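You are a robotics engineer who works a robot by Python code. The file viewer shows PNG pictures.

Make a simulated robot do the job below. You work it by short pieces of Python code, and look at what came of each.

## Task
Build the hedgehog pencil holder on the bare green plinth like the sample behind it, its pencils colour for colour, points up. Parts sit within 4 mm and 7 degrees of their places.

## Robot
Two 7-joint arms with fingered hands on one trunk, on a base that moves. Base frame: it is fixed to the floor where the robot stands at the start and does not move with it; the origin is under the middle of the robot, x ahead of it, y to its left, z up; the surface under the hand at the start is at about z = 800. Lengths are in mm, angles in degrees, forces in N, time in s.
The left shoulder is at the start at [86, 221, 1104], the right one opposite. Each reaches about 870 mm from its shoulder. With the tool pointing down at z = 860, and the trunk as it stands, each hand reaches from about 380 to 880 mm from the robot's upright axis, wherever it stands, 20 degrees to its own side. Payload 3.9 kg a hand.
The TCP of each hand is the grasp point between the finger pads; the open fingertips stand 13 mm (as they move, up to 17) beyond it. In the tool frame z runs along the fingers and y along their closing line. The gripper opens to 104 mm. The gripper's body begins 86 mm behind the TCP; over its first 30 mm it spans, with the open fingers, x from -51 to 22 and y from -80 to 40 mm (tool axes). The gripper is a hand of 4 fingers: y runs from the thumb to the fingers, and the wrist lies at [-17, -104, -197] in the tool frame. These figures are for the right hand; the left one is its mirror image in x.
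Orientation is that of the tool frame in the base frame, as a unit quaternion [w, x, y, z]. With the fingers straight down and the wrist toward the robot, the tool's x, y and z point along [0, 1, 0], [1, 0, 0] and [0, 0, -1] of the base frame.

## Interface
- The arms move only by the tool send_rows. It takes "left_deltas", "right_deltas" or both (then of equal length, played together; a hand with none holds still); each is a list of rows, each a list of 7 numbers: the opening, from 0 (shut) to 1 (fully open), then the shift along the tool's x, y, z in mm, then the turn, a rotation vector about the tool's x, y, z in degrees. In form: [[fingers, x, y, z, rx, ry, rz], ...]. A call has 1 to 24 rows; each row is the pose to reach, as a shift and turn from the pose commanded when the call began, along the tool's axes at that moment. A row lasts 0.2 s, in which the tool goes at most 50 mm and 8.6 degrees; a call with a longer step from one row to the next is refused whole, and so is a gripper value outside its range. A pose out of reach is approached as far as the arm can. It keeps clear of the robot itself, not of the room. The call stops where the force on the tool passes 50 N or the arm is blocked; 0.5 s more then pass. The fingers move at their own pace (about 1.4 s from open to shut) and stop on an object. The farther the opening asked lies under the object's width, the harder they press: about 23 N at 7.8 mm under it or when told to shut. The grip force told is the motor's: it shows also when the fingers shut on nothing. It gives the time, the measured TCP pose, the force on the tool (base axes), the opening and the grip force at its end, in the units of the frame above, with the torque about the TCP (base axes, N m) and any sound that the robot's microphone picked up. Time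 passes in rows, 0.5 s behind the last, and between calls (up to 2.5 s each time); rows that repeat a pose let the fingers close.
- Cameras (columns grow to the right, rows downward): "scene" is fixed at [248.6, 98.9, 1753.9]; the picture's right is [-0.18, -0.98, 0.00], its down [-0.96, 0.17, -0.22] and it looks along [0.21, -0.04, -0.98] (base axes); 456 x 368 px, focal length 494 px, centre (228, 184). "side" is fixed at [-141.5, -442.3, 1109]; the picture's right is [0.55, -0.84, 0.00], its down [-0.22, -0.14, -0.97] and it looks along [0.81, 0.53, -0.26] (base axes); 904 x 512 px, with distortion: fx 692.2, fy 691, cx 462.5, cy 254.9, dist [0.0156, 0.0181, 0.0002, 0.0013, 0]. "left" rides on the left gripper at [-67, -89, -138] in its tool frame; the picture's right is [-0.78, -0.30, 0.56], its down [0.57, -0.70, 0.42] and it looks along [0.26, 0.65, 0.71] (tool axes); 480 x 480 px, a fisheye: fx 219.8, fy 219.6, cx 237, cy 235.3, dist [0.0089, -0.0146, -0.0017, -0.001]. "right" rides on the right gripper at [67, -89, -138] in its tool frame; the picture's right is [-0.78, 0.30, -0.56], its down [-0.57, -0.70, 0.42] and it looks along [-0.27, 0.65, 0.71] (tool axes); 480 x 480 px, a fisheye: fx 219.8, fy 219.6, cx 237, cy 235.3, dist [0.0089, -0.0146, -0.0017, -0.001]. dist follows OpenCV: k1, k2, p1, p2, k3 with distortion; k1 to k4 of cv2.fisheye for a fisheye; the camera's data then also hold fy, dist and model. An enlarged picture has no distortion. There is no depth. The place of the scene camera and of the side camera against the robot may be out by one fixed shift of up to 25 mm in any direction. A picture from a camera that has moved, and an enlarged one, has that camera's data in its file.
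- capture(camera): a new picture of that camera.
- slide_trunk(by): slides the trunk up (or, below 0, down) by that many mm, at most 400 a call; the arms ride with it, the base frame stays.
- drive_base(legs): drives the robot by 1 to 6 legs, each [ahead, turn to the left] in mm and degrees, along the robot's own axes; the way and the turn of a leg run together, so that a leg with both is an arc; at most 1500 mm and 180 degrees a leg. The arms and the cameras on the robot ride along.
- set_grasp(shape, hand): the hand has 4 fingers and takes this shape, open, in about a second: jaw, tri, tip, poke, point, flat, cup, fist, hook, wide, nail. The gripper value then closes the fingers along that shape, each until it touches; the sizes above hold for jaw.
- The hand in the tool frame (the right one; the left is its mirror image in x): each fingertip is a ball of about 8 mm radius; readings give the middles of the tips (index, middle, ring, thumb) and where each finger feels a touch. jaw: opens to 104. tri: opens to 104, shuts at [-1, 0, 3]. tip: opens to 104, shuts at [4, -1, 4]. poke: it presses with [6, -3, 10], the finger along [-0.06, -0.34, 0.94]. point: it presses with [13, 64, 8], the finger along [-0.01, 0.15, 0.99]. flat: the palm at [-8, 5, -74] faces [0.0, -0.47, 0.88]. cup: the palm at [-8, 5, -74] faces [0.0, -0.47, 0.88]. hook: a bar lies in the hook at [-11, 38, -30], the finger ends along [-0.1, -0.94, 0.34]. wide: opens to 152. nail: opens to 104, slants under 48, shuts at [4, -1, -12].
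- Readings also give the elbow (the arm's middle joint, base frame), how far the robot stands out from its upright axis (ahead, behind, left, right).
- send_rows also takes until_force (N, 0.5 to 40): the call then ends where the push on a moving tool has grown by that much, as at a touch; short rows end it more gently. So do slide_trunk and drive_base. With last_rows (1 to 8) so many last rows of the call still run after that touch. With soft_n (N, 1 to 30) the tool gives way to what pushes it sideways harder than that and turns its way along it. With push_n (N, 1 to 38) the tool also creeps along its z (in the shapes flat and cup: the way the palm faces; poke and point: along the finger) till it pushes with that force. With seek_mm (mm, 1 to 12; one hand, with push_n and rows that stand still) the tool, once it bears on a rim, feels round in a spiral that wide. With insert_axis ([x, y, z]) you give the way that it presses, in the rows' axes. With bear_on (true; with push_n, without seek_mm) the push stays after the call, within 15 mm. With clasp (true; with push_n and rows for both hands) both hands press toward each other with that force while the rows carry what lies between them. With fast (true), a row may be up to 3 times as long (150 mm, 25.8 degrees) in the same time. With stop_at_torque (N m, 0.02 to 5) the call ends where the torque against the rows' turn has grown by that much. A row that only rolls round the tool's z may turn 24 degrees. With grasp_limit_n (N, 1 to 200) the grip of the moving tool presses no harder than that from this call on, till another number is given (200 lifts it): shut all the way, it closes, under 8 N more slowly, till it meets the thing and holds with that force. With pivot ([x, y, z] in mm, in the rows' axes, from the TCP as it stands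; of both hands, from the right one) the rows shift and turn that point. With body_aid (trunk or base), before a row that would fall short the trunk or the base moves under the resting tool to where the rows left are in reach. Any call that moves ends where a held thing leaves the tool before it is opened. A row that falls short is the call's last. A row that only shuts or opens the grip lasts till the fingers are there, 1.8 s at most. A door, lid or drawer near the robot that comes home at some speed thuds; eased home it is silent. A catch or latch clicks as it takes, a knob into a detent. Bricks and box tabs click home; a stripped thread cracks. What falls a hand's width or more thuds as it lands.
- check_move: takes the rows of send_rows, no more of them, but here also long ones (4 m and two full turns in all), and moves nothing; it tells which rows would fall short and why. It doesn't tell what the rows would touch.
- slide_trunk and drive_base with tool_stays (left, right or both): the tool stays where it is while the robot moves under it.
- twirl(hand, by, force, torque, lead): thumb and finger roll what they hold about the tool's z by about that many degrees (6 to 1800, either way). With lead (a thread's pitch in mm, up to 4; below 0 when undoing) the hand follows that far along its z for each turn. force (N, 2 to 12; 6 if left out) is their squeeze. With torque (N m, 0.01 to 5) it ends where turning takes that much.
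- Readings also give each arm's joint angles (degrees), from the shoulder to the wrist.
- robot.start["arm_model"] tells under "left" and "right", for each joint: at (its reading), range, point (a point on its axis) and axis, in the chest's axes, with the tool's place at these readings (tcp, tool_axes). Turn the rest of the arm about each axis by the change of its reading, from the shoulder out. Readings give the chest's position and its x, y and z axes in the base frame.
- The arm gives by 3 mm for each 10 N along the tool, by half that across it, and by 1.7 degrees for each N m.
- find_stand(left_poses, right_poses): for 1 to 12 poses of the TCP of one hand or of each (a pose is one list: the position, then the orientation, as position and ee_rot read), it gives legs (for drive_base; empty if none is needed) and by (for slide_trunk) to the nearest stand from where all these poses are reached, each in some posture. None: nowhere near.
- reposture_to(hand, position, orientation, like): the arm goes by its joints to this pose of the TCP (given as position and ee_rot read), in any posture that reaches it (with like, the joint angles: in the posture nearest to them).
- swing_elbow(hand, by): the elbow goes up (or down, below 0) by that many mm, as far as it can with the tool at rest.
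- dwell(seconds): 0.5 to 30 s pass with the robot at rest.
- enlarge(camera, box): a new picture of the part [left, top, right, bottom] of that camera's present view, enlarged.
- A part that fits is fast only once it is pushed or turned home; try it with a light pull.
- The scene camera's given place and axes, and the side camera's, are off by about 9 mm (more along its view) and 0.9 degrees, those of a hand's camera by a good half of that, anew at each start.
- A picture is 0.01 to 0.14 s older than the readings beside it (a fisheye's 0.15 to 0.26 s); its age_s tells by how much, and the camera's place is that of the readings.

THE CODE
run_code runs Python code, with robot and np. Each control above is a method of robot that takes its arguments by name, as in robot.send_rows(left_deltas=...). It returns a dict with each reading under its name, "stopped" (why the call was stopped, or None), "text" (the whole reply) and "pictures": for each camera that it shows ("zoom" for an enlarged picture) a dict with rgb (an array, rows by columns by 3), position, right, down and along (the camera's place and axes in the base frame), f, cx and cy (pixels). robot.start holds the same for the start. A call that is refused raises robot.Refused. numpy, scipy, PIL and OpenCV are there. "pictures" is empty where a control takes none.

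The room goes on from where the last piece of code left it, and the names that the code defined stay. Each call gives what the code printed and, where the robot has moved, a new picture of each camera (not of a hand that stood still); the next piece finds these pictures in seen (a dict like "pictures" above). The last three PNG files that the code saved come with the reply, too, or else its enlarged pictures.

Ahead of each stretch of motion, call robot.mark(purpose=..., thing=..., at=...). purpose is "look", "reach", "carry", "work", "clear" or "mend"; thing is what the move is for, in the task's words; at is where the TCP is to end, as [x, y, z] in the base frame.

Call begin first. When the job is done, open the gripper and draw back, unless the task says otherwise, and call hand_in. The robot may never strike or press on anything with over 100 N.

Request:
begin()

```text
The code runs in /workdir/runs/start0.
t: 0.0
left_position: [541.7, 271.8, 1119.9]
left_ee_rot: [0.0, 0.707, 0.707, 0.0]
left_wrist_force: [-0.1, 0.0, 0.1]
left_wrist_torque: [0.03, 0.01, 0.02]
left_opening: 103.5
left_gripper_force: 0.1
left_shape: jaw
left_fingertips: [[-11.7, 59.5, 3.7], [10.4, 59.2, 3.7], [34.0, 60.0, -0.1], [0.2, -60.1, 0.7]]
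left_joint angles: [50.6, 72.4, -11.2, 120.5, 73.0, -101.4, 46.5]
left_elbow: [233.7, 471.2, 1093.7]
right_position: [573.3, -181.4, 1049.0]
right_ee_rot: [-0.002, 0.707, 0.707, 0.002]
right_wrist_force: [0.1, 0.8, 0.4]
right_wrist_torque: [0.0, 0.0, 0.01]
right_opening: 103.5
right_gripper_force: 0.1
right_shape: jaw
right_fingertips: [[11.9, 58.4, 3.4], [-10.8, 59.9, 3.2], [-34.5, 58.0, 0.5], [0.4, -59.6, 0.6]]
right_joint angles: [89.5, 83.3, -71.1, 124.3, 75.9, -73.1, 65.8]
right_elbow: [234.2, -458.1, 1198.6]
trunk travel left (down, up): [-550.0, 390.0]
robot x, y, heading: [0.9, 2.2, 0.0]
stands out: [652.0, 235.0, 548.0, 527.0]
chest position: [-0.1, 0.3, 1097.0]
chest axes: [[1.0, 0.0, -0.0002], [0.0, 1.0, 0.0], [0.0002, 0.0, 1.0]]
at 0 s; pictures: scene, right, left, side
```

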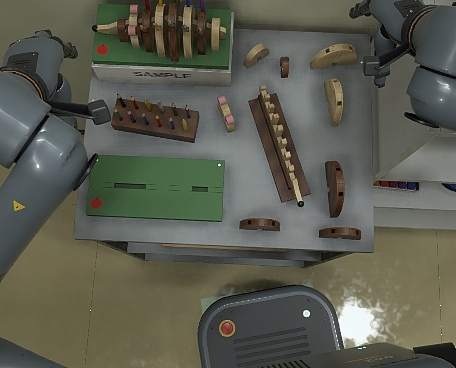

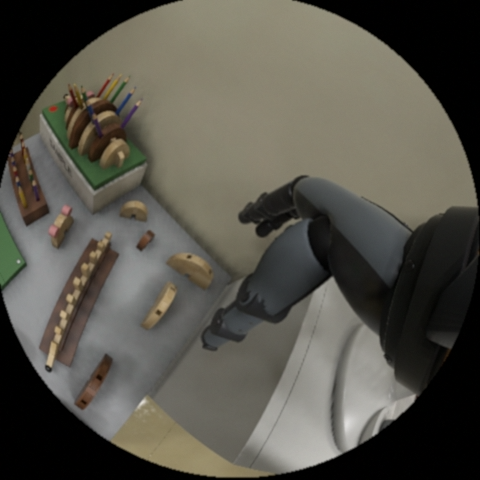

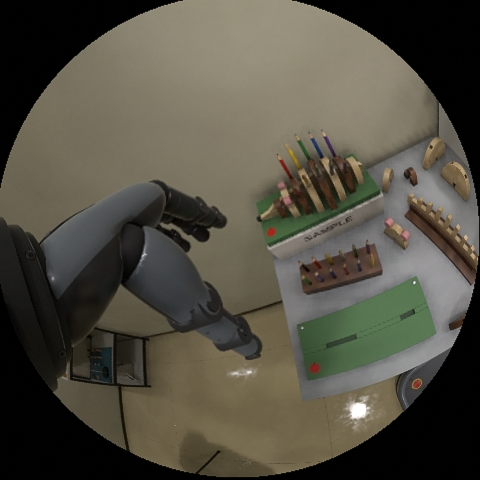

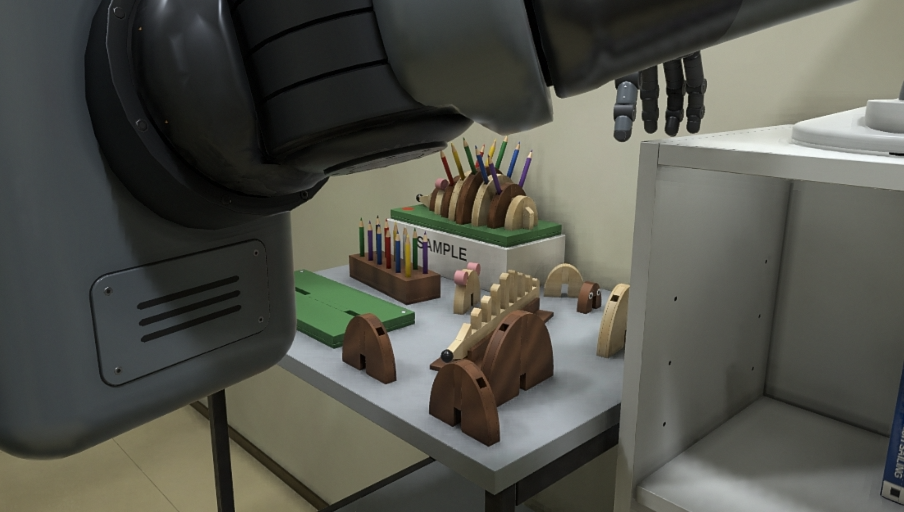

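```python
from PIL import Image
import cv2, os, json
print(os.getcwd())
st=robot.start
print(st.keys())
for k,p in st['pictures'].items():
    print(k,{a:(b if a!='rgb' else b.shape) for a,b in p.items()})
print(st['arm_model'])
Z={}
def zoom(cam,box,name=None):
    r=robot.enlarge(camera=cam,box=box)
    p=r['pictures']['zoom']
    if name:
        Z[name]=p
        Image.fromarray(p['rgb']).save(name+'.png')
    return p
p=zoom('scene',[80,0,240,100],'s_sample')
print({a:(b if a!='rgb' else b.shape) for a,b in p.items()})
p=zoom('side',[380,120,580,300],'d_sample')
p=zoom('left',[245,115,395,265],'l_sample')
```

```text
/workdir/runs/start0
dict_keys(['stopped', 'text', 't', 'left_position', 'left_ee_rot', 'left_wrist_force', 'left_wrist_torque', 'left_opening', 'left_gripper_force', 'left_shape', 'left_fingertips', 'left_joint angles', 'left_elbow', 'right_position', 'right_ee_rot', 'right_wrist_force', 'right_wrist_torque', 'right_opening', 'right_gripper_force', 'right_shape', 'right_fingertips', 'right_joint angles', 'right_elbow', 'trunk travel left (down, up)', 'robot x, y, heading', 'stands out', 'chest position', 'chest axes', 'pictures', 'arm_model'])
scene {'position': array([ 248.6,   98.9, 1753.9]), 'right': array([-0.178, -0.984,  0.   ]), 'down': array([-0.9605,  0.1737, -0.2176]), 'along': array([ 0.2141, -0.0387, -0.976 ]), 'f': 493.8, 'cx': 228.0, 'cy': 184.0, 'age_s': 0.046, 'rgb': (368, 456, 3)}
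right {'position': array([ 485.2, -115.9, 1186. ]), 'right': array([ 0.2933, -0.778 ,  0.5555]), 'down': array([-0.7022, -0.5697, -0.4271]), 'along': array([ 0.6488, -0.2648, -0.7133]), 'f': 219.8, 'cx': 237.0, 'cy': 235.3, 'fy': 219.6, 'dist': array([ 0.0089, -0.0146, -0.0017, -0.001 ]), 'model': 'fisheye', 'age_s': 0.193, 'rgb': (480, 480, 3)}
left {'position': array([ 454.6,  203.3, 1260.7]), 'right': array([-0.2972, -0.7758, -0.5567]), 'down': array([-0.6999,  0.5735, -0.4256]), 'along': array([ 0.6495,  0.2632, -0.7134]), 'f': 219.8, 'cx': 237.0, 'cy': 235.3, 'fy': 219.6, 'dist': array([ 0.0089, -0.0146, -0.0017, -0.001 ]), 'model': 'fisheye', 'age_s': 0.229, 'rgb': (480, 480, 3)}
side {'position': array([-141.5, -442.3, 1109. ]), 'right': array([ 0.5479, -0.8366,  0.    ]), 'down': array([-0.218 , -0.1427, -0.9655]), 'along': array([ 0.8077,  0.5289, -0.2606]), 'f': 692.2, 'cx': 462.5, 'cy': 254.9, 'fy': 691.0, 'dist': array([0.0156, 0.0181, 0.0002, 0.0013, 0.    ]), 'model': 'radial', 'age_s': 0.017, 'rgb': (512, 904, 3)}
{'left': {'at': [50.59, 72.43, -11.24, 120.49, 72.99, -101.41, 46.46], 'range': [[-66.0, 170.0], [-23.0, 147.0], [-147.0, 147.0], [2.0, 144.0], [-164.0, 164.0], [-115.0, 115.0], [-172.0, 172.0]], 'point': [[69.8, 153.5, 0.1], [85.7, 220.8, 7.3], [123.9, 298.2, -1.7], [235.3, 469.8, -4.8], [303.7, 410.5, 63.0], [436.6, 288.1, 220.7], [469.7, 288.1, 176.8]], 'axis': [[0.0001, -0.9553, -0.2955], [0.6348, -0.2283, 0.7382], [-0.4405, -0.8918, 0.103], [0.4989, -0.3385, -0.7978], [-0.4196, 0.7112, -0.5641], [-0.5793, -0.6882, -0.4368], [-0.6021, 0.0, 0.7985]], 'slides': [False, False, False, False, False, False, False], 'tcp': [541.0, 271.3, 24.1], 'tool_axes': [[0.0007, 1.0, 0.0005], [1.0, -0.0007, 0.0003], [0.0003, 0.0005, -1.0]]}, 'right': {'at': [89.5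, 83.34, -71.06, 124.27, 75.87, -73.12, 65.82], 'range': [[-66.0, 170.0], [-23.0, 147.0], [-147.0, 147.0], [2.0, 144.0], [-164.0, 164.0], [-115.0, 115.0], [-172.0, 172.0]], 'point': [[69.8, -153.6, 0.1], [90.3, -217.1, 19.5], [125.4, -293.0, 42.7], [233.1, -456.4, 102.4], [311.0, -375.1, 112.9], [469.2, -198.4, 148.2], [502.4, -198.4, 104.3]], 'axis': [[-0.0001, -0.9553, 0.2955], [-0.0085, -0.2955, -0.9553], [0.4043, -0.8748, 0.267], [-0.2888, 0.1549, 0.9448], [0.4896, 0.8719, 0.0067], [0.7274, -0.4126, 0.5484], [0.6023, 0.001, -0.7982]], 'slides': [False, False, False, False, False, False, False], 'tcp': [573.9, -181.3, -48.2], 'tool_axes': [[0.0021, 1.0, 0.0028], [1.0, -0.0021, 0.0007], [0.0007, 0.0028, -1.0]]}}
{'position': array([ 248.6,   98.9, 1753.9]), 'right': array([-0.178, -0.984,  0.   ]), 'down': array([-0.9605,  0.1737, -0.2176]), 'along': array([ 0.2141, -0.0387, -0.976 ]), 'f': 1407.3, 'cx': 421.8, 'cy': 524.4, 'age_s': 0.046, 'rgb': (368, 456, 3)}
at 0 s; pictures: s_sample.png, d_sample.png, l_sample.png
```

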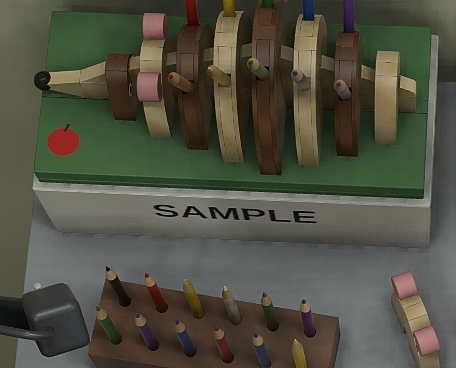

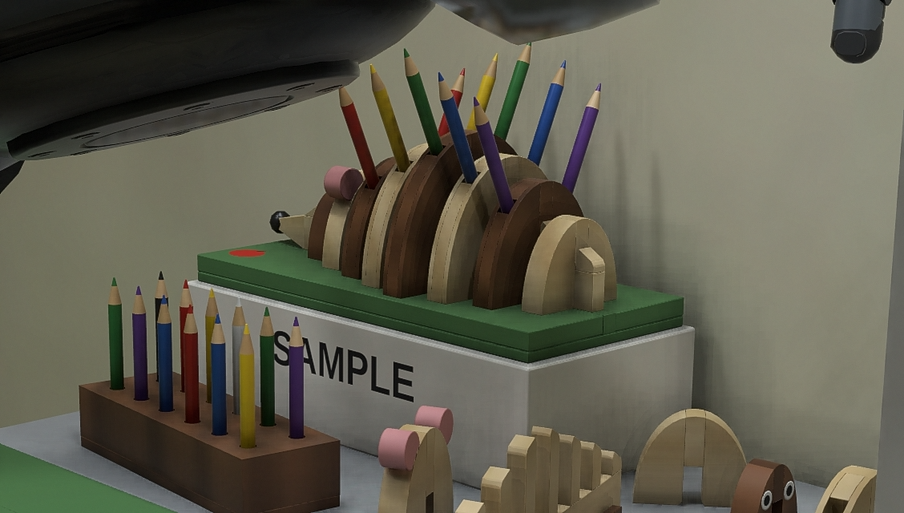

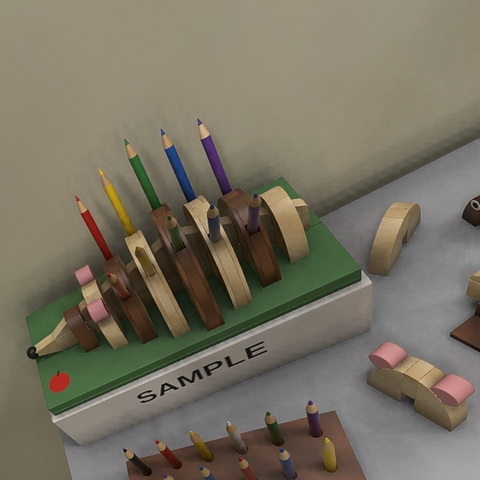

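```python
p=zoom('side',[400,240,640,400],'d_parts')
p=zoom('side',[330,290,570,460],'d_parts2')
p=zoom('scene',[215,30,375,160],'s_parts')
```

```text
at 0 s; pictures: d_parts.png, d_parts2.png, s_parts.png
```

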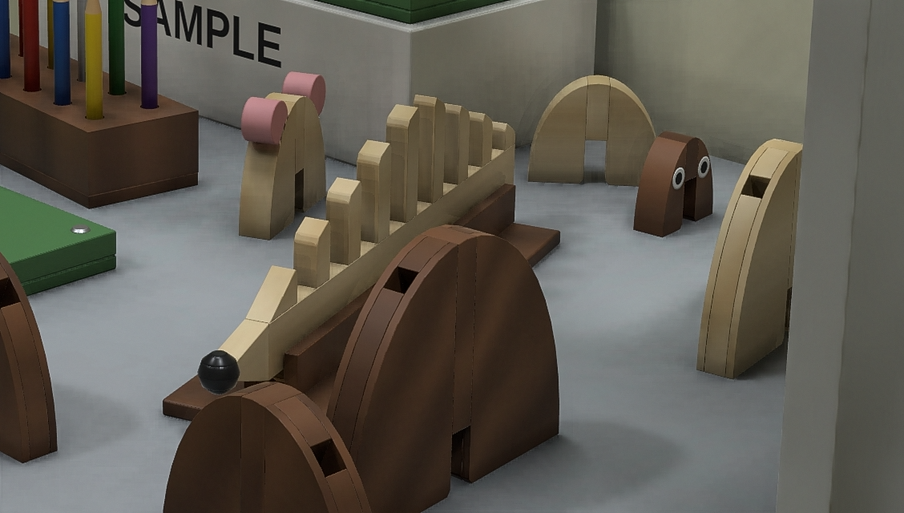

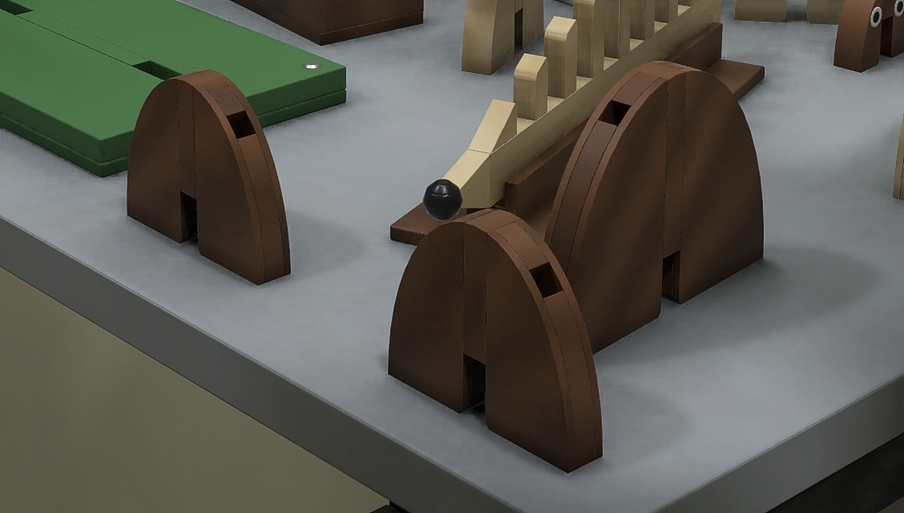

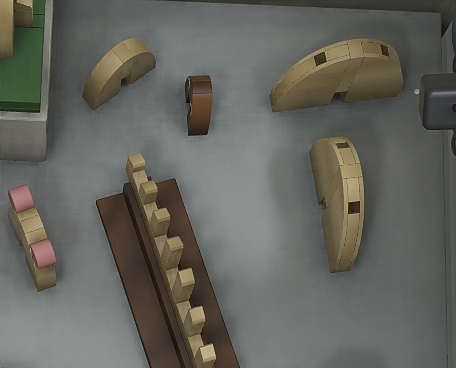

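```python
p=zoom('scene',[215,125,375,255],'s_parts2')
p=zoom('scene',[80,130,240,240],'s_plinth')
p=zoom('side',[285,255,425,355],'d_plinth')
```

```text
at 0 s; pictures: s_parts2.png, s_plinth.png, d_plinth.png
```

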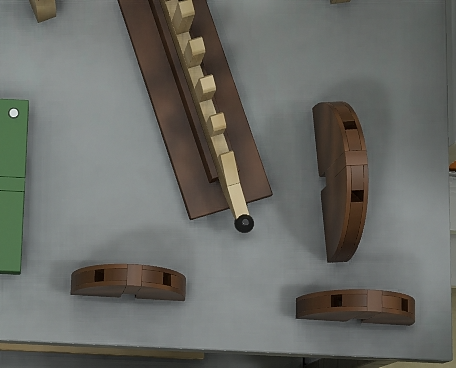

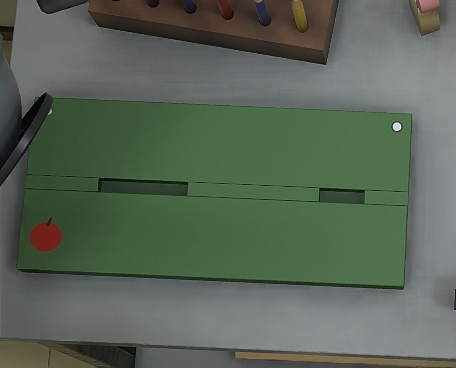

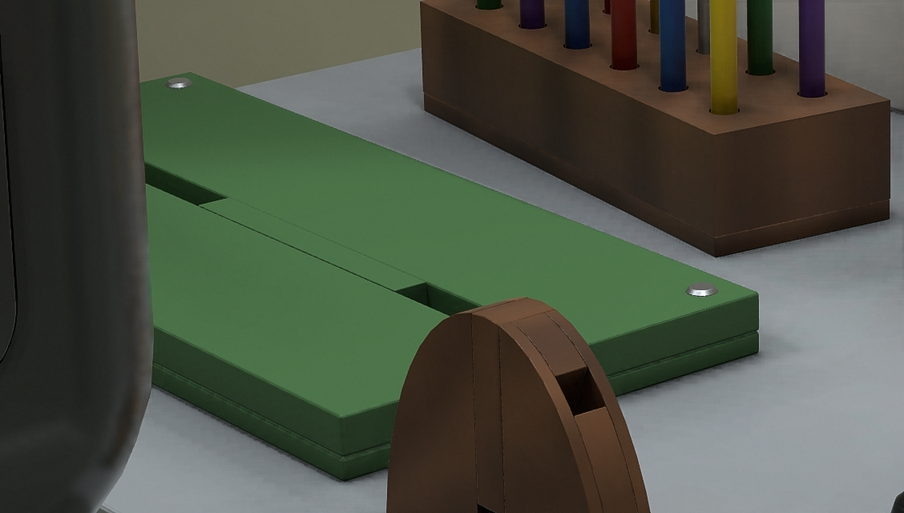

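```python
import time, pickle
from scipy.spatial.transform import Rotation as Rot
def Rcam(p): return np.array([p['right'],p['down'],p['along']]).T
def mosaic_pin(cam,box,k=5):
    """virtual pinhole with the base camera's axes; box in undistorted px"""
    pass
t0=time.time()
p=zoom('scene',[100,100,176,161])
print(time.time()-t0,{a:(b if a!='rgb' else b.shape) for a,b in p.items()})
p=zoom('side',[400,240,550,325])
print(time.time()-t0,{a:(b if a!='rgb' else b.shape) for a,b in p.items()})
p=zoom('right',[40,200,120,280])
print(time.time()-t0,{a:(b if a!='rgb' else b.shape) for a,b in p.items()})
p=zoom('left',[300,200,380,280])
print(time.time()-t0,{a:(b if a!='rgb' else b.shape) for a,b in p.items()})
```

```text
0.8956217765808105 {'position': array([ 248.6,   98.9, 1753.9]), 'right': array([-0.178, -0.984,  0.   ]), 'down': array([-0.9605,  0.1737, -0.2176]), 'along': array([ 0.2141, -0.0387, -0.976 ]), 'f': 2962.8, 'cx': 768.0, 'cy': 505.0, 'age_s': 0.046, 'rgb': (368, 456, 3)}
2.4644036293029785 {'position': array([-141.5, -442.3, 1109. ]), 'right': array([ 0.5479, -0.8366,  0.    ]), 'down': array([-0.218 , -0.1427, -0.9655]), 'along': array([ 0.8077,  0.5289, -0.2606]), 'f': 4169.2, 'cx': 377.0, 'cy': 89.7, 'age_s': 0.017, 'rgb': (513, 904, 3)}
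3.45896053314209 {'position': array([ 485.2, -115.9, 1186. ]), 'right': array([ 0.2933, -0.778 ,  0.5555]), 'down': array([-0.7022, -0.5697, -0.4271]), 'along': array([ 0.6488, -0.2648, -0.7133]), 'f': 684.0, 'cx': 882.0, 'cy': 218.0, 'age_s': 0.193, 'rgb': (480, 480, 3)}
4.475461721420288 {'position': array([ 454.6,  203.3, 1260.7]), 'right': array([-0.2972, -0.7758, -0.5567]), 'down': array([-0.6999,  0.5735, -0.4256]), 'along': array([ 0.6495,  0.2632, -0.7134]), 'f': 1002.3, 'cx': -295.4, 'cy': 213.5, 'age_s': 0.229, 'rgb': (480, 480, 3)}
at 0 s; pictures: 012_zoom.png, 013_zoom.png, 014_zoom.png
```

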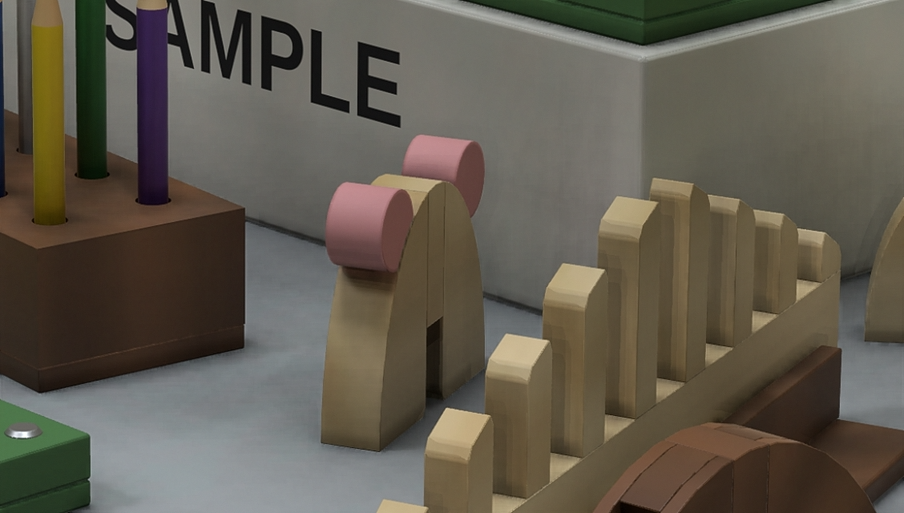

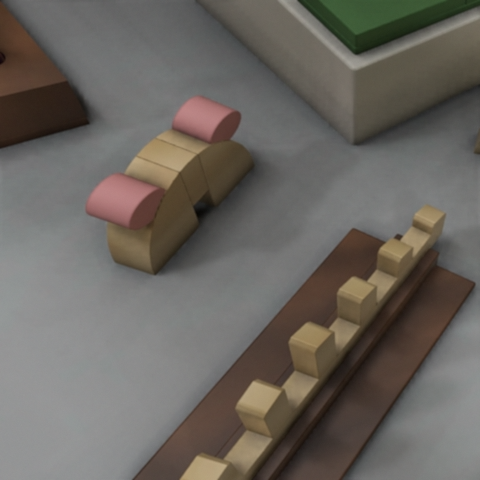

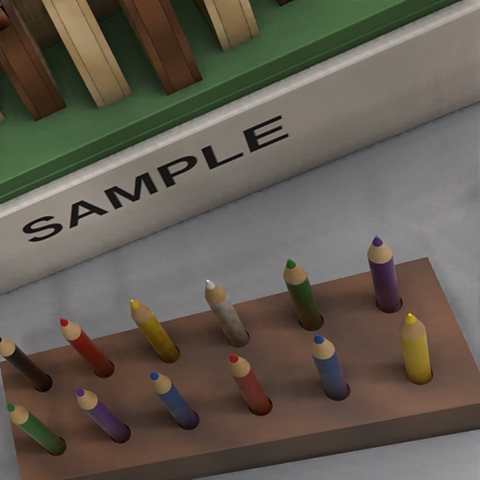

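```python
lib = r'''
import numpy as np, cv2, pickle, time
from PIL import Image, ImageDraw
from scipy.spatial.transform import Rotation as Rot
def Rcam(p):
    M=np.array([p['right'],p['down'],p['along']],float).T
    u,s,vt=np.linalg.svd(M); return u@vt
def unit(v):
    v=np.array(v,float); return v/np.linalg.norm(v)
class View:
    def __init__(s,cam,tiles,state=None):
        s.cam=cam; s.tiles=tiles; s.state=state
        s.C0=np.array(tiles[0]['position'],float); s.R0=Rcam(tiles[0])
        s.C=s.C0.copy(); s.R=s.R0.copy()
    def sample(s,D):
        """D: (...,3) directions in the camera frame -> rgb"""
        H,W=D.shape[:2]
        z=np.where(D[...,2]>1e-6,D[...,2],np.nan)
        x=D[...,0]/z; y=D[...,1]/z
        acc=np.zeros((H,W,3),np.float32); wsum=np.zeros((H,W),np.float32)
        for t in s.tiles:
            h,w=t['rgb'].shape[:2]
            u=(x*t['f']+t['cx']-PIXOFF); v=(y*t['f']+t['cy']-PIXOFF)
            d=np.minimum(np.minimum(u,w-1-u),np.minimum(v,h-1-v))
            d=np.nan_to_num(d,nan=-1)
            m=d>=-0.5
            if not m.any(): continue
            wt=(np.clip(d+0.6,0,12)*m*(t['f']/1000)**2).astype(np.float32)
            im=cv2.remap(t['rgb'],np.nan_to_num(u,nan=-9).astype(np.float32),np.nan_to_num(v,nan=-9).astype(np.float32),cv2.INTER_CUBIC,borderMode=cv2.BORDER_REPLICATE)
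            acc+=im*wt[...,None]; wsum+=wt
        return np.clip(acc/np.maximum(wsum,1e-6)[...,None],0,255).astype(np.uint8)
    def crop(s,center,span,size=(1000,800),up=None):
        """virtual pinhole looking at world point, span mm across the width"""
        c=np.array(center,float); a=unit(c-s.C)
        if up is None: up=[0,0,1] if abs(a[2])<0.9 else [1,0,0]
        r=unit(np.cross(a,up)); d=np.cross(a,r)
        Rv=np.array([r,d,a]).T; f=size[0]*np.linalg.norm(c-s.C)/span
        return Crop(s,s.R.T@Rv,f,size)
    def ortho(s,x0,x1,y0,y1,z,k=4):
        """top view on plane z; rows run along -x, columns along -y"""
        xs=x1-(np.arange(int((x1-x0)*k)))/k; ys=y1-(np.arange(int((y1-y0)*k)))/k
        X,Y=np.meshgrid(xs,ys,indexing='ij')
        P=np.stack([X,Y,np.full_like(X,z)],-1)
        return s.sample((P-s.C)@s.R)
PIXOFF=0.5
class Crop:
    def __init__(s,view,Rcv,f,size):
        s.v=view; s.Rcv=Rcv; s.f=f; s.size=size; s.c=np.array([size[0]/2,size[1]/2])
        u,v=np.meshgrid(np.arange(size[0]),np.arange(size[1]))
        D=np.stack([(u-s.c[0])/f,(v-s.c[1])/f,np.ones_like(u,float)],-1)@Rcv.T
        s.img=view.sample(D)
    def dcam(s,uv):
        return unit(s.Rcv@np.array([(uv[0]-s.c[0])/s.f,(uv[1]-s.c[1])/s.f,1]))
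    def ray(s,uv): return s.v.R@s.dcam(uv)
    def onz(s,uv,z):
        d=s.ray(uv); return s.v.C+d*(z-s.v.C[2])/d[2]
    def onplane(s,uv,p,n):
        d=s.ray(uv); n=np.array(n,float); return s.v.C+d*((np.array(p)-s.v.C)@n)/(d@n)
    def proj(s,P):
        Q=(np.array(P,float)-s.v.C)@s.v.R@s.Rcv
        return Q[...,:2]/Q[...,2:]*s.f+s.c
    def show(s,name,segs=(),pts=(),grid=100,gain=1.0,gamma=1.0):
        a=np.clip(((s.img/255.0)**gamma)*gain*255,0,255).astype(np.uint8).copy()
        for sg in segs:
            col=sg[2] if len(sg)>2 else (0,255,255)
            p=s.proj(np.array([sg[0],sg[1]]))
            if np.abs(p).max()<2e4:
                cv2.line(a,tuple(np.round(p[0]*16).astype(int).tolist()),tuple(np.round(p[1]*16).astype(int).tolist()),col,1,cv2.LINE_AA,4)
        for P in pts:
            p=s.proj(P)
            if np.abs(p).max()<2e4: cv2.circle(a,tuple(np.round(p*16).astype(int).tolist()),48,(255,0,255),1,cv2.LINE_AA,4)
        if grid:
            for x in range(0,s.size[0],grid):
                cv2.putText(a,str(x),(x+2,10),0,0.35,(255,255,0),1)
                for y in range(0,s.size[1],grid): cv2.drawMarker(a,(x,y),(255,255,0),0,5,1)
            for y in range(grid,s.size[1],grid): cv2.putText(a,str(y),(2,y-2),0,0.35,(255,255,0),1)
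        Image.fromarray(a).save(name+'.png')
def tri(rays):
    A=np.zeros((3,3)); b=np.zeros(3)
    for C,d in rays:
        M=np.eye(3)-np.outer(d,d); A+=M; b+=M@C
    P=np.linalg.solve(A,b)
    return P,[float(np.linalg.norm(np.cross(P-C,d))) for C,d in rays]
'''
open('lib.py','w').write(lib); exec(lib)
V={}
def tiles(cam,box,tw,th,ov=4):
    x0,y0,x1,y1=box
    nx=max(1,int(np.ceil((x1-x0-ov)/(tw-ov)))); ny=max(1,int(np.ceil((y1-y0-ov)/(th-ov))))
    out=[]
    for x in (np.linspace(x0,x1-tw,nx) if nx>1 else [x0]):
        for y in (np.linspace(y0,y1-th,ny) if ny>1 else [y0]):
            out.append(robot.enlarge(camera=cam,box=[int(x),int(y),int(x)+tw,int(y)+th])['pictures']['zoom'])
    return out
t0=time.time()
V['scene0']=View('scene',tiles('scene',[72,0,380,250],76,61))
V['side0']=View('side',tiles('side',[285,130,640,480],150,85))
print(time.time()-t0)
c=V['scene0'].crop([560,90,800],700,(1400,1100)); c.show('a')
c=V['side0'].crop([560,60,850],480,(1500,1300)); c.show('b')
```

```text
34.199207067489624
at 0 s; pictures: a.png, b.png
```

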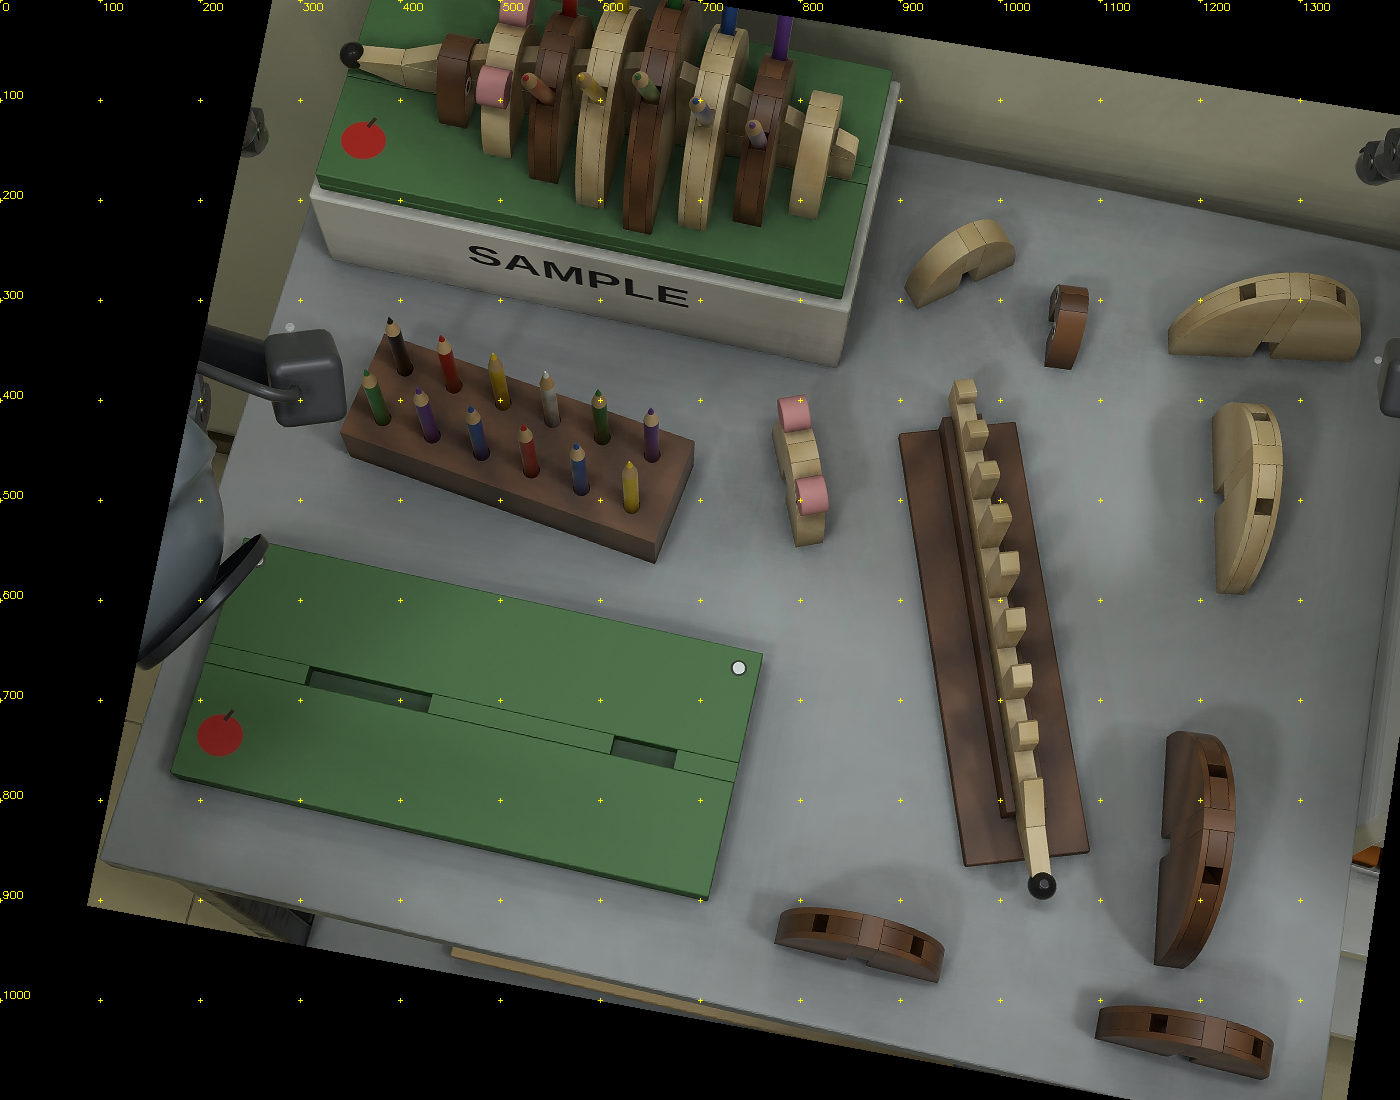

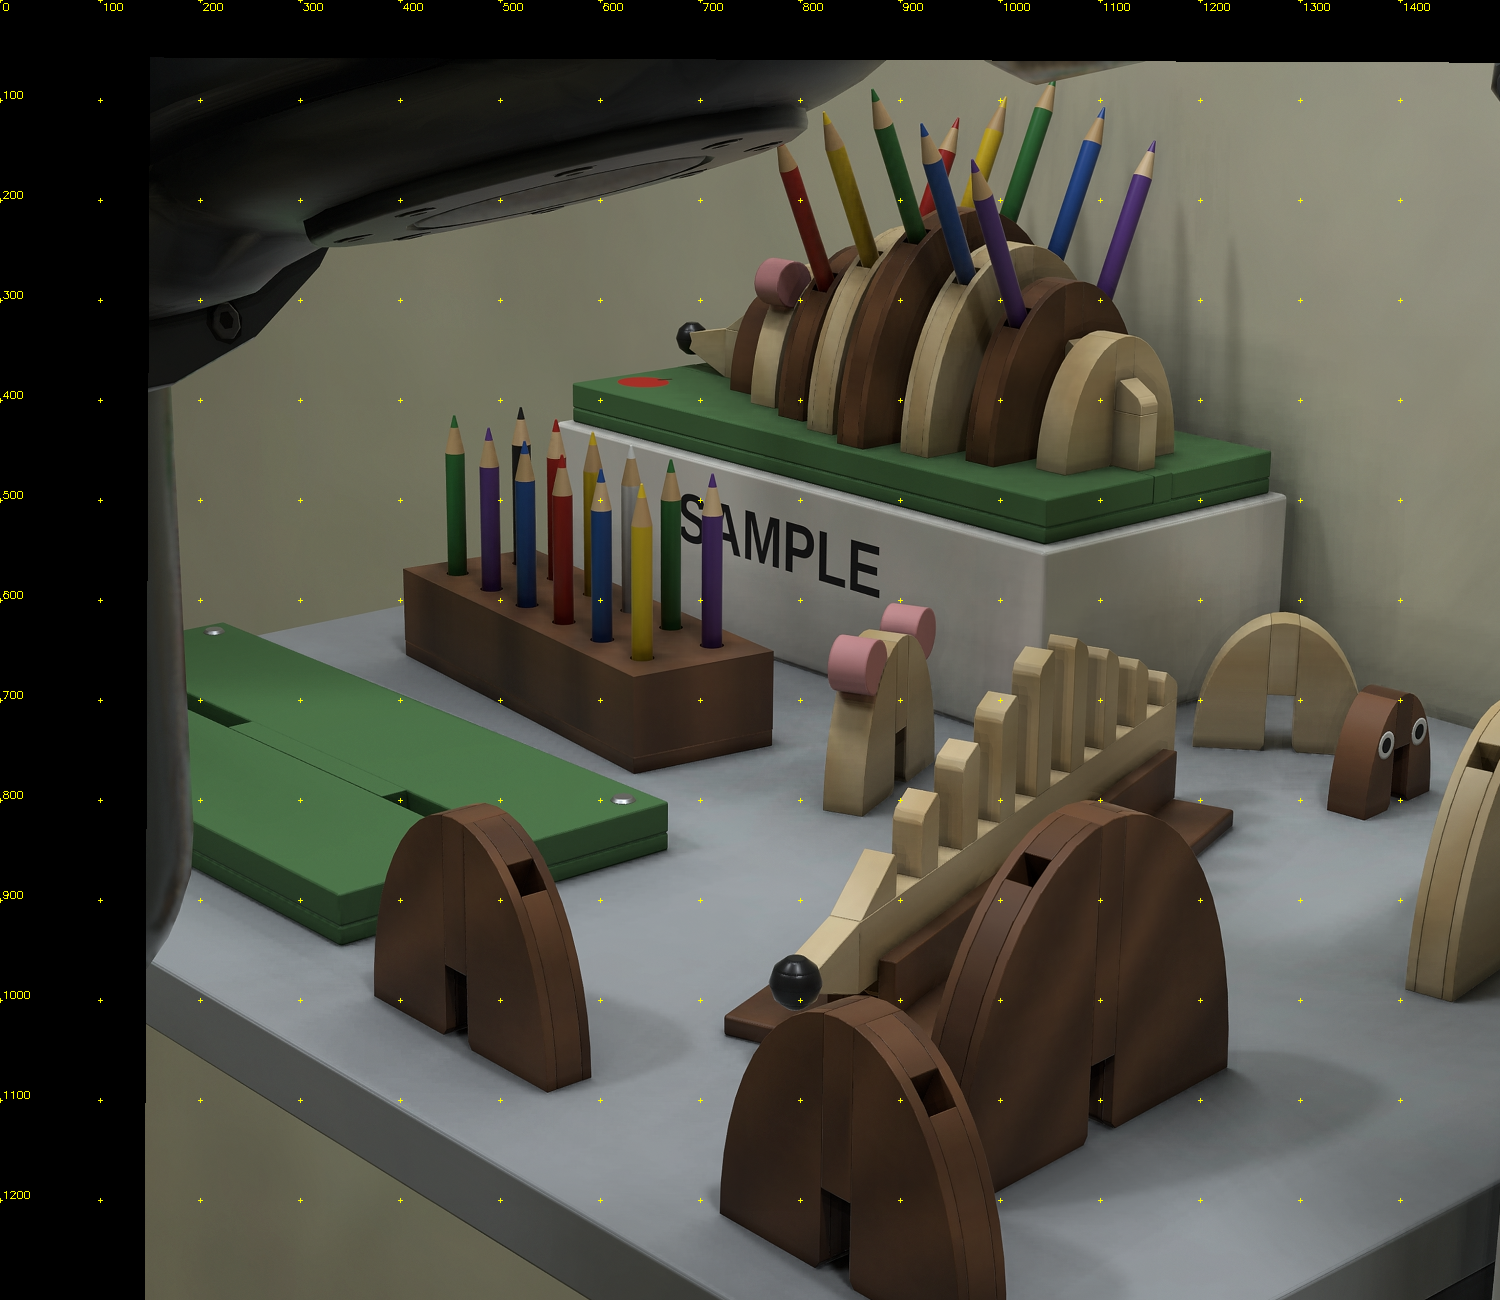

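```python
t0=time.time()
V['left0']=View('left',tiles('left',[245,120,478,400],64,64,8),state=st)
V['right0']=View('right',tiles('right',[2,70,235,430],64,64,8),state=st)
print(time.time()-t0)
c=V['left0'].crop([600,120,800],800,(1400,1100),up=[1,0,0]); c.show('a')
c=V['right0'].crop([580,30,800],800,(1400,1100),up=[1,0,0]); c.show('b')
```

```text
56.00528836250305
at 0 s; pictures: a.png, b.png
```

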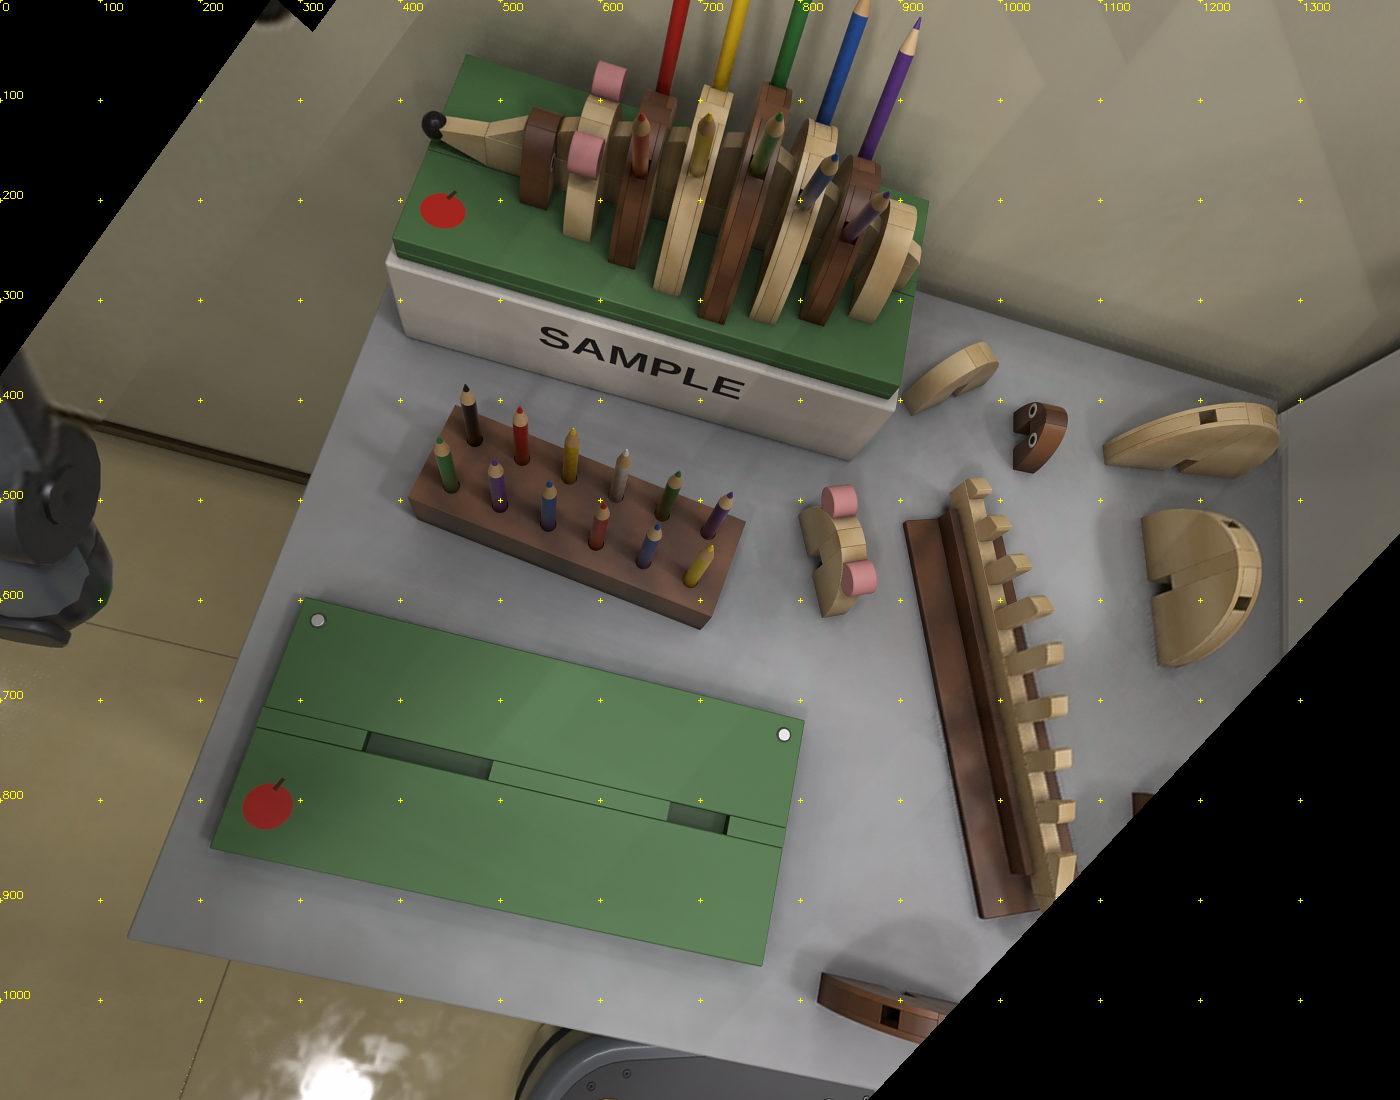

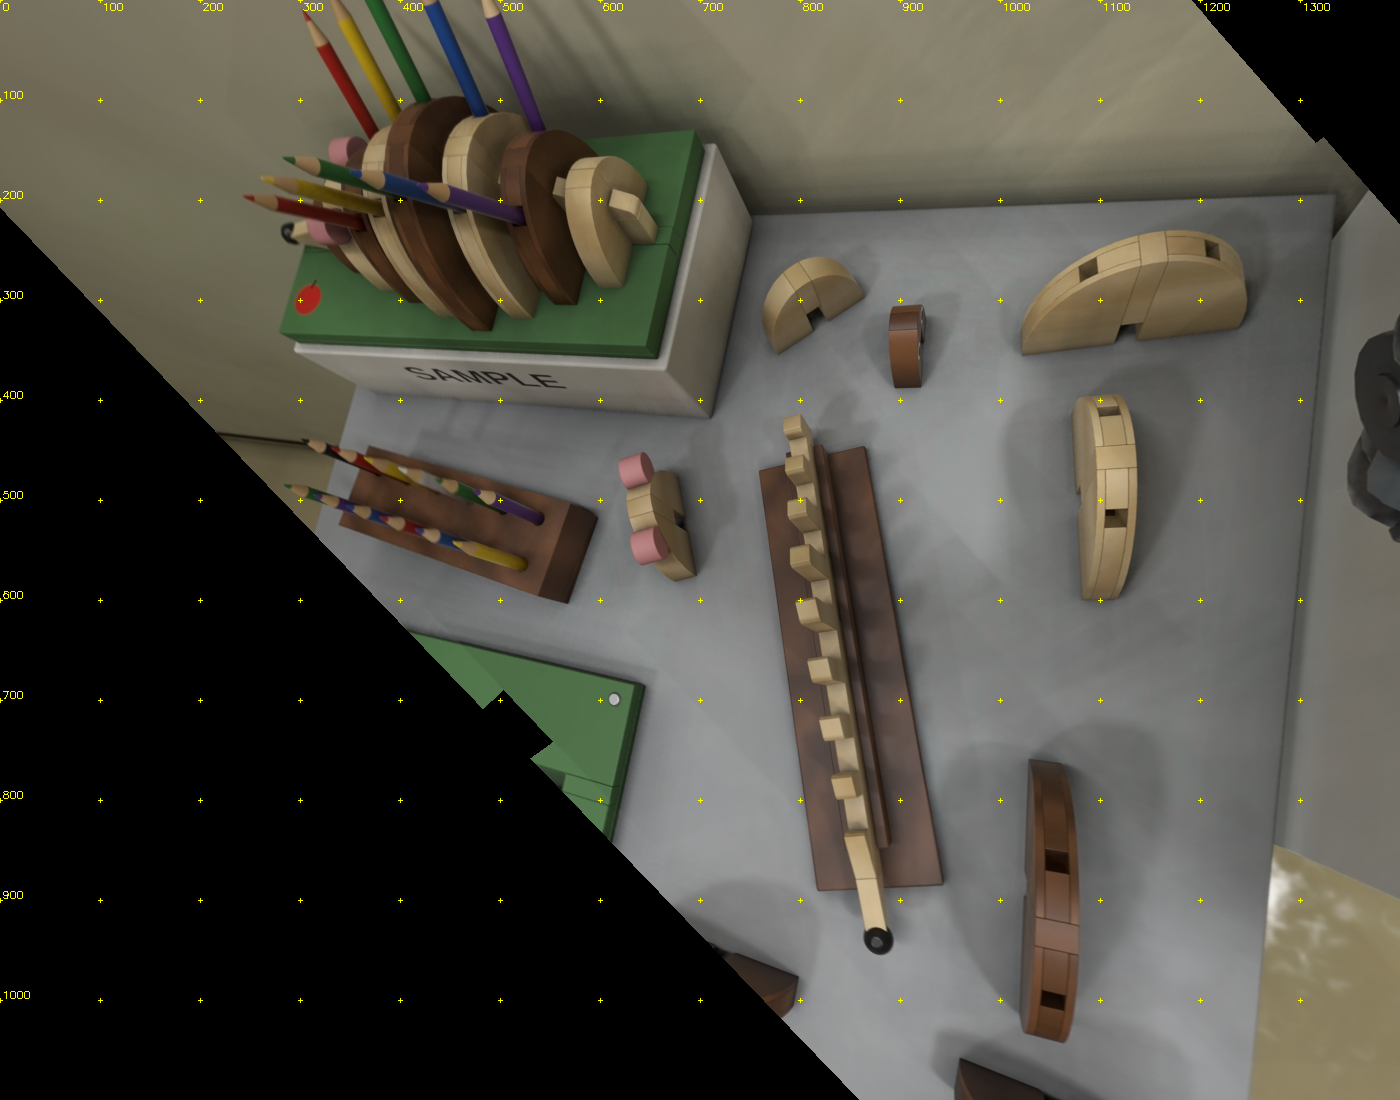

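```python
from scipy.optimize import least_squares
cS=V['scene0'].crop([560,90,800],700,(1400,1100)); cD=V['side0'].crop([560,60,850],480,(1500,1300))
cL=V['left0'].crop([600,120,800],800,(1400,1100),up=[1,0,0]); cR=V['right0'].crop([580,30,800],800,(1400,1100),up=[1,0,0])
CR={'S':cS,'D':cD,'L':cL,'R':cR}
pk={
'pl_fr':dict(S=(763,654),D=(667,803),L=(804,720),R=(646,685)),
'pl_nr':dict(S=(709,896),D=(341,894),L=(762,965)),
'pl_nl':dict(S=(171,772),L=(210,847)),
'pl_fl':dict(S=(245,538),L=(304,597),D=(223,623)),
'screw':dict(S=(738.5,667.5),D=(623,798),L=(784,734),R=(614,699)),
'nose':dict(S=(1042,886),D=(796,982),R=(878,940)),
'snose':dict(S=(351,55),D=(691,338),L=(433,124),R=(291,233)),
'cr_fl':dict(S=(898,434),L=(903,521),R=(759,470)),
'cr_fr':dict(S=(1016,422),R=(865,446),D=(1232,810)),
'cr_nl':dict(S=(964,864),L=(981,917),R=(817,890),D=(725,1018)),
'cr_nr':dict(S=(1089,851),R=(943,883)),
'sp_nr':dict(S=(843,286),D=(1047,501),L=(897,385),R=(659,346)),
'sp_fr':dict(S=(891,71),D=(1270,452),L=(929,201),R=(694,130)),
'sp_nl':dict(S=(316,175),D=(573,383),L=(392,238),R=(280,331)),
'bl_fr':dict(S=(694,441),D=(773,651),L=(745,521),R=(570,504)),
'bl_nr':dict(S=(656,541),D=(633,676),L=(712,617),R=(539,595)),
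'bl_nl':dict(S=(340,433),D=(403,569),L=(409,498)),
'p_pur':dict(S=(651,408),D=(712,474),L=(731,491)),
'p_yel':dict(S=(630,461),D=(641,483),L=(712,545)),
'p_blk':dict(S=(390,317),D=(520,407),L=(465,384),R=(302,440)),
'p_grn':dict(S=(366,369),D=(454,415),L=(439,437),R=(284,486)),
'tb_nl':dict(S=(100,857),L=(127,937)),
'bl_nrb':dict(S=(655,563),D=(636,773),L=(703,629),R=(568,603)),
'C_b':dict(S=(938,982),D=(548,1091)),
}
names=list(pk); keys='SDLR'
dc={(n,k):CR[k].dcam(uv) for n in pk for k,uv in pk[n].items()}
def setcams(x):
    for i,k in enumerate(keys):
        v=CR[k].v; v.R=v.R0@Rot.from_rotvec(np.radians(x[6*i:6*i+3])).as_matrix(); v.C=v.C0+v.R0@x[6*i+3:6*i+6]+(x[24:27] if k in 'SD' else 0)
def res(x):
    setcams(x); r=[]
    for j,n in enumerate(names):
        P=x[27+3*j:30+3*j]
        for k in pk[n]:
            v=CR[k].v; r+=list(np.cross(P-v.C,v.R@dc[n,k])/0.5)
    for i,k in enumerate(keys):
        s=1 if k in 'SD' else 0.55
        r+=list(x[6*i:6*i+3]/(0.55*s))+list(x[6*i+3:6*i+6]/(np.array([4,4,7])*s))
    r+=list(x[24:27]/12)
    return np.array(r)
x0=np.zeros(27+3*len(names)); setcams(x0)
for j,n in enumerate(names): x0[27+3*j:30+3*j]=tri([(CR[k].v.C,CR[k].ray(uv)) for k,uv in pk[n].items()])[0]
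sol=least_squares(res,x0,loss='soft_l1'); x=sol.x; setcams(x)
np.set_printoptions(precision=2,suppress=True,linewidth=160)
print(x[:24].reshape(4,6),x[24:27])
PT={}
for j,n in enumerate(names):
    P,e=tri([(CR[k].v.C,CR[k].ray(uv)) for k,uv in pk[n].items()]); PT[n]=P
    print(n,P,np.array(e))
d=lambda a,b:(np.linalg.norm(PT[a]-PT[b]),np.degrees(np.arctan2(*(PT[a]-PT[b])[[1,0]])))
print(d('pl_fl','pl_fr'),d('pl_nl','pl_nr'),d('pl_fr','pl_nr'),d('sp_nl','sp_nr'),d('sp_fr','sp_nr'),d('cr_fl','cr_nl'),d('cr_fl','cr_fr'),d('bl_nl','bl_nr'),d('bl_fr','bl_nr'))
xba=x.copy()
```

```text
[[ 0.3   0.02 -0.17 -0.17  0.16 -0.97]
 [ 0.32 -0.32 -0.45 -0.65  0.54  0.46]
 [ 0.09  0.01  0.41  3.69  0.6   1.42]
 [-0.21 -0.29 -0.07  0.59 -2.98 -3.69]] [-5.35  8.17 -2.64]
pl_fr [501.52  65.69 813.4 ] [1.33 2.49 0.79 4.  ]
pl_nr [384.54  93.08 815.6 ] [0.23 0.14 0.16]
pl_nl [441.39 347.37 816.64] [0.05 0.05]
pl_fl [558.4  321.56 816.22] [0.35 0.46 0.14]
screw [493.97  78.88 816.66] [0.14 0.16 0.25 0.21]
nose [387.96 -60.35 827.23] [0.14 0.4  0.28]
snose [779.09 269.17 899.05] [0.16 0.36 0.05 0.39]
cr_fl [620.76  -2.81 803.31] [0.1  0.45 0.45]
cr_fr [626.85 -62.79 805.27] [0.22 0.06 0.28]
cr_nl [401.76 -28.25 804.  ] [0.28 0.17 0.34 0.32]
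cr_nr [408.53 -87.84 802.65] [0.17 0.17]
sp_nr [665.02  29.23 883.05] [1.28 2.67 1.29 4.28]
sp_fr [780.46   4.44 886.01] [0.33 0.38 0.54 0.4 ]
sp_nl [720.77 284.55 886.56] [0.64 0.35 0.41 0.89]
bl_fr [603.95 101.05 834.11] [0.11 0.23 0.15 0.39]
bl_nr [551.5  119.46 834.29] [0.63 0.61 0.56 0.48]
bl_nl [606.78 274.22 834.58] [0.36 0.01 0.35]
p_pur [596.81 121.51 894.26] [0.28 0.12 0.3 ]
p_yel [570.16 130.86 894.75] [0.23 0.25 0.14]
p_blk [640.89 244.01 894.92] [0.46 0.18 0.32 0.5 ]
p_grn [614.22 253.39 895.06] [0.48 0.06 0.04 0.52]
tb_nl [403.36 380.91 802.26] [0.09 0.09]
bl_nrb [551.69 119.32 801.05] [0.66 0.52 1.03 0.6 ]
C_b [347.01 -14.15 799.83] [0.16 0.16]
(np.float64(262.12774490165026), np.float64(77.46549971371793)) (np.float64(260.5692332553157), np.float64(77.39795044915137)) (np.float64(120.16219532247277), np.float64(-13.178694680068535)) (np.float64(261.3621953984592), np.float64(77.68282881571726)) (np.float64(118.1053693789313), np.float64(-12.118499260827129)) (np.float64(220.4669184911226), np.float64(6.624099940777525)) (np.float64(60.31601924227343), np.float64(95.79938084104838)) (np.float64(164.3365909640421), np.float64(70.34362734795324)) (np.float64(55.58147599420246), np.float64(-19.33447970200082))
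at 0 s; pictures: none, as the robot has not moved
```

```python
lib2=r'''
def Rz(a): return Rot.from_euler('z',a,degrees=True).as_matrix()
def rect(view,O,eu,ev,ur,vr,k=6,name=None,segs=(),grid=10,gain=1.0,gamma=1.0):
    """rectified view on a plane: columns along eu, rows along -ev"""
    us=ur[0]+np.arange(int((ur[1]-ur[0])*k))/k; vs=vr[1]-np.arange(int((vr[1]-vr[0])*k))/k
    U,W=np.meshgrid(us,vs); O=np.array(O,float); eu=np.array(eu,float); ev=np.array(ev,float)
    P=O+U[...,None]*eu+W[...,None]*ev
    a=view.sample((P-view.C)@view.R)
    a=np.clip(((a/255.0)**gamma)*gain*255,0,255).astype(np.uint8).copy()
    n=np.cross(eu,ev)
    def pp(Q):
        d=np.array(Q)-view.C; X=view.C+d*((O-view.C)@n)/(d@n)-O
        return (int(round((X@eu-ur[0])*k*16)),int(round((vr[1]-X@ev)*k*16)))
    for sg in segs:
        p,q=pp(sg[0]),pp(sg[1])
        if max(map(abs,p+q))<1e6: cv2.line(a,p,q,sg[2] if len(sg)>2 else (0,255,255),1,cv2.LINE_AA,4)
    if grid:
        for u in np.arange(np.ceil(ur[0]/grid)*grid,ur[1],grid):
            x=int(round((u-ur[0])*k)); cv2.putText(a,'%g'%u,(x-6,10),0,0.35,(255,255,0),1)
            for v in np.arange(np.ceil(vr[0]/grid)*grid,vr[1],grid):
                cv2.drawMarker(a,(x,int(round((vr[1]-v)*k))),(255,255,0),0,3,1)
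        for v in np.arange(np.ceil(vr[0]/grid)*grid,vr[1],grid): cv2.putText(a,'%g'%v,(1,int(round((vr[1]-v)*k))+3),0,0.35,(255,255,0),1)
    if name: Image.fromarray(a).save(name+'.png')
    return a
def stack(ims,name,axis=0):
    m=max(i.shape[1-axis] for i in ims)
    out=[np.pad(i,((0,2 if axis==0 else m-i.shape[0]),(0,m-i.shape[1] if axis==0 else 2),(0,0))) for i in ims]
    Image.fromarray(np.concatenate(out,axis)).save(name+'.png')
'''
open('lib2.py','w').write(lib2); exec(lib2)
O=(PT['cr_fl']+PT['cr_fr']+PT['cr_nl']+PT['cr_nr'])/4; O[2]=800; print(O)
e=Rz(6.6)[:,0]; n=Rz(6.6)[:,1]
ims=[rect(V['side0'],O-5*n,e,[0,0,1],(-140,130),(-5,85),6),rect(V['left0'],O+5*n,e,[0,0,1],(-140,130),(-5,85),6),rect(V['right0'],O-5*n,e,[0,0,1],(-140,130),(-5,85),6)]
stack(ims,'a')
c=V['side0'].crop([500,-45,835],170,(1400,1000)); c.show('b',gamma=0.8)
```

```text
[514.47 -45.42 800.  ]
at 0 s; pictures: a.png, b.png
```

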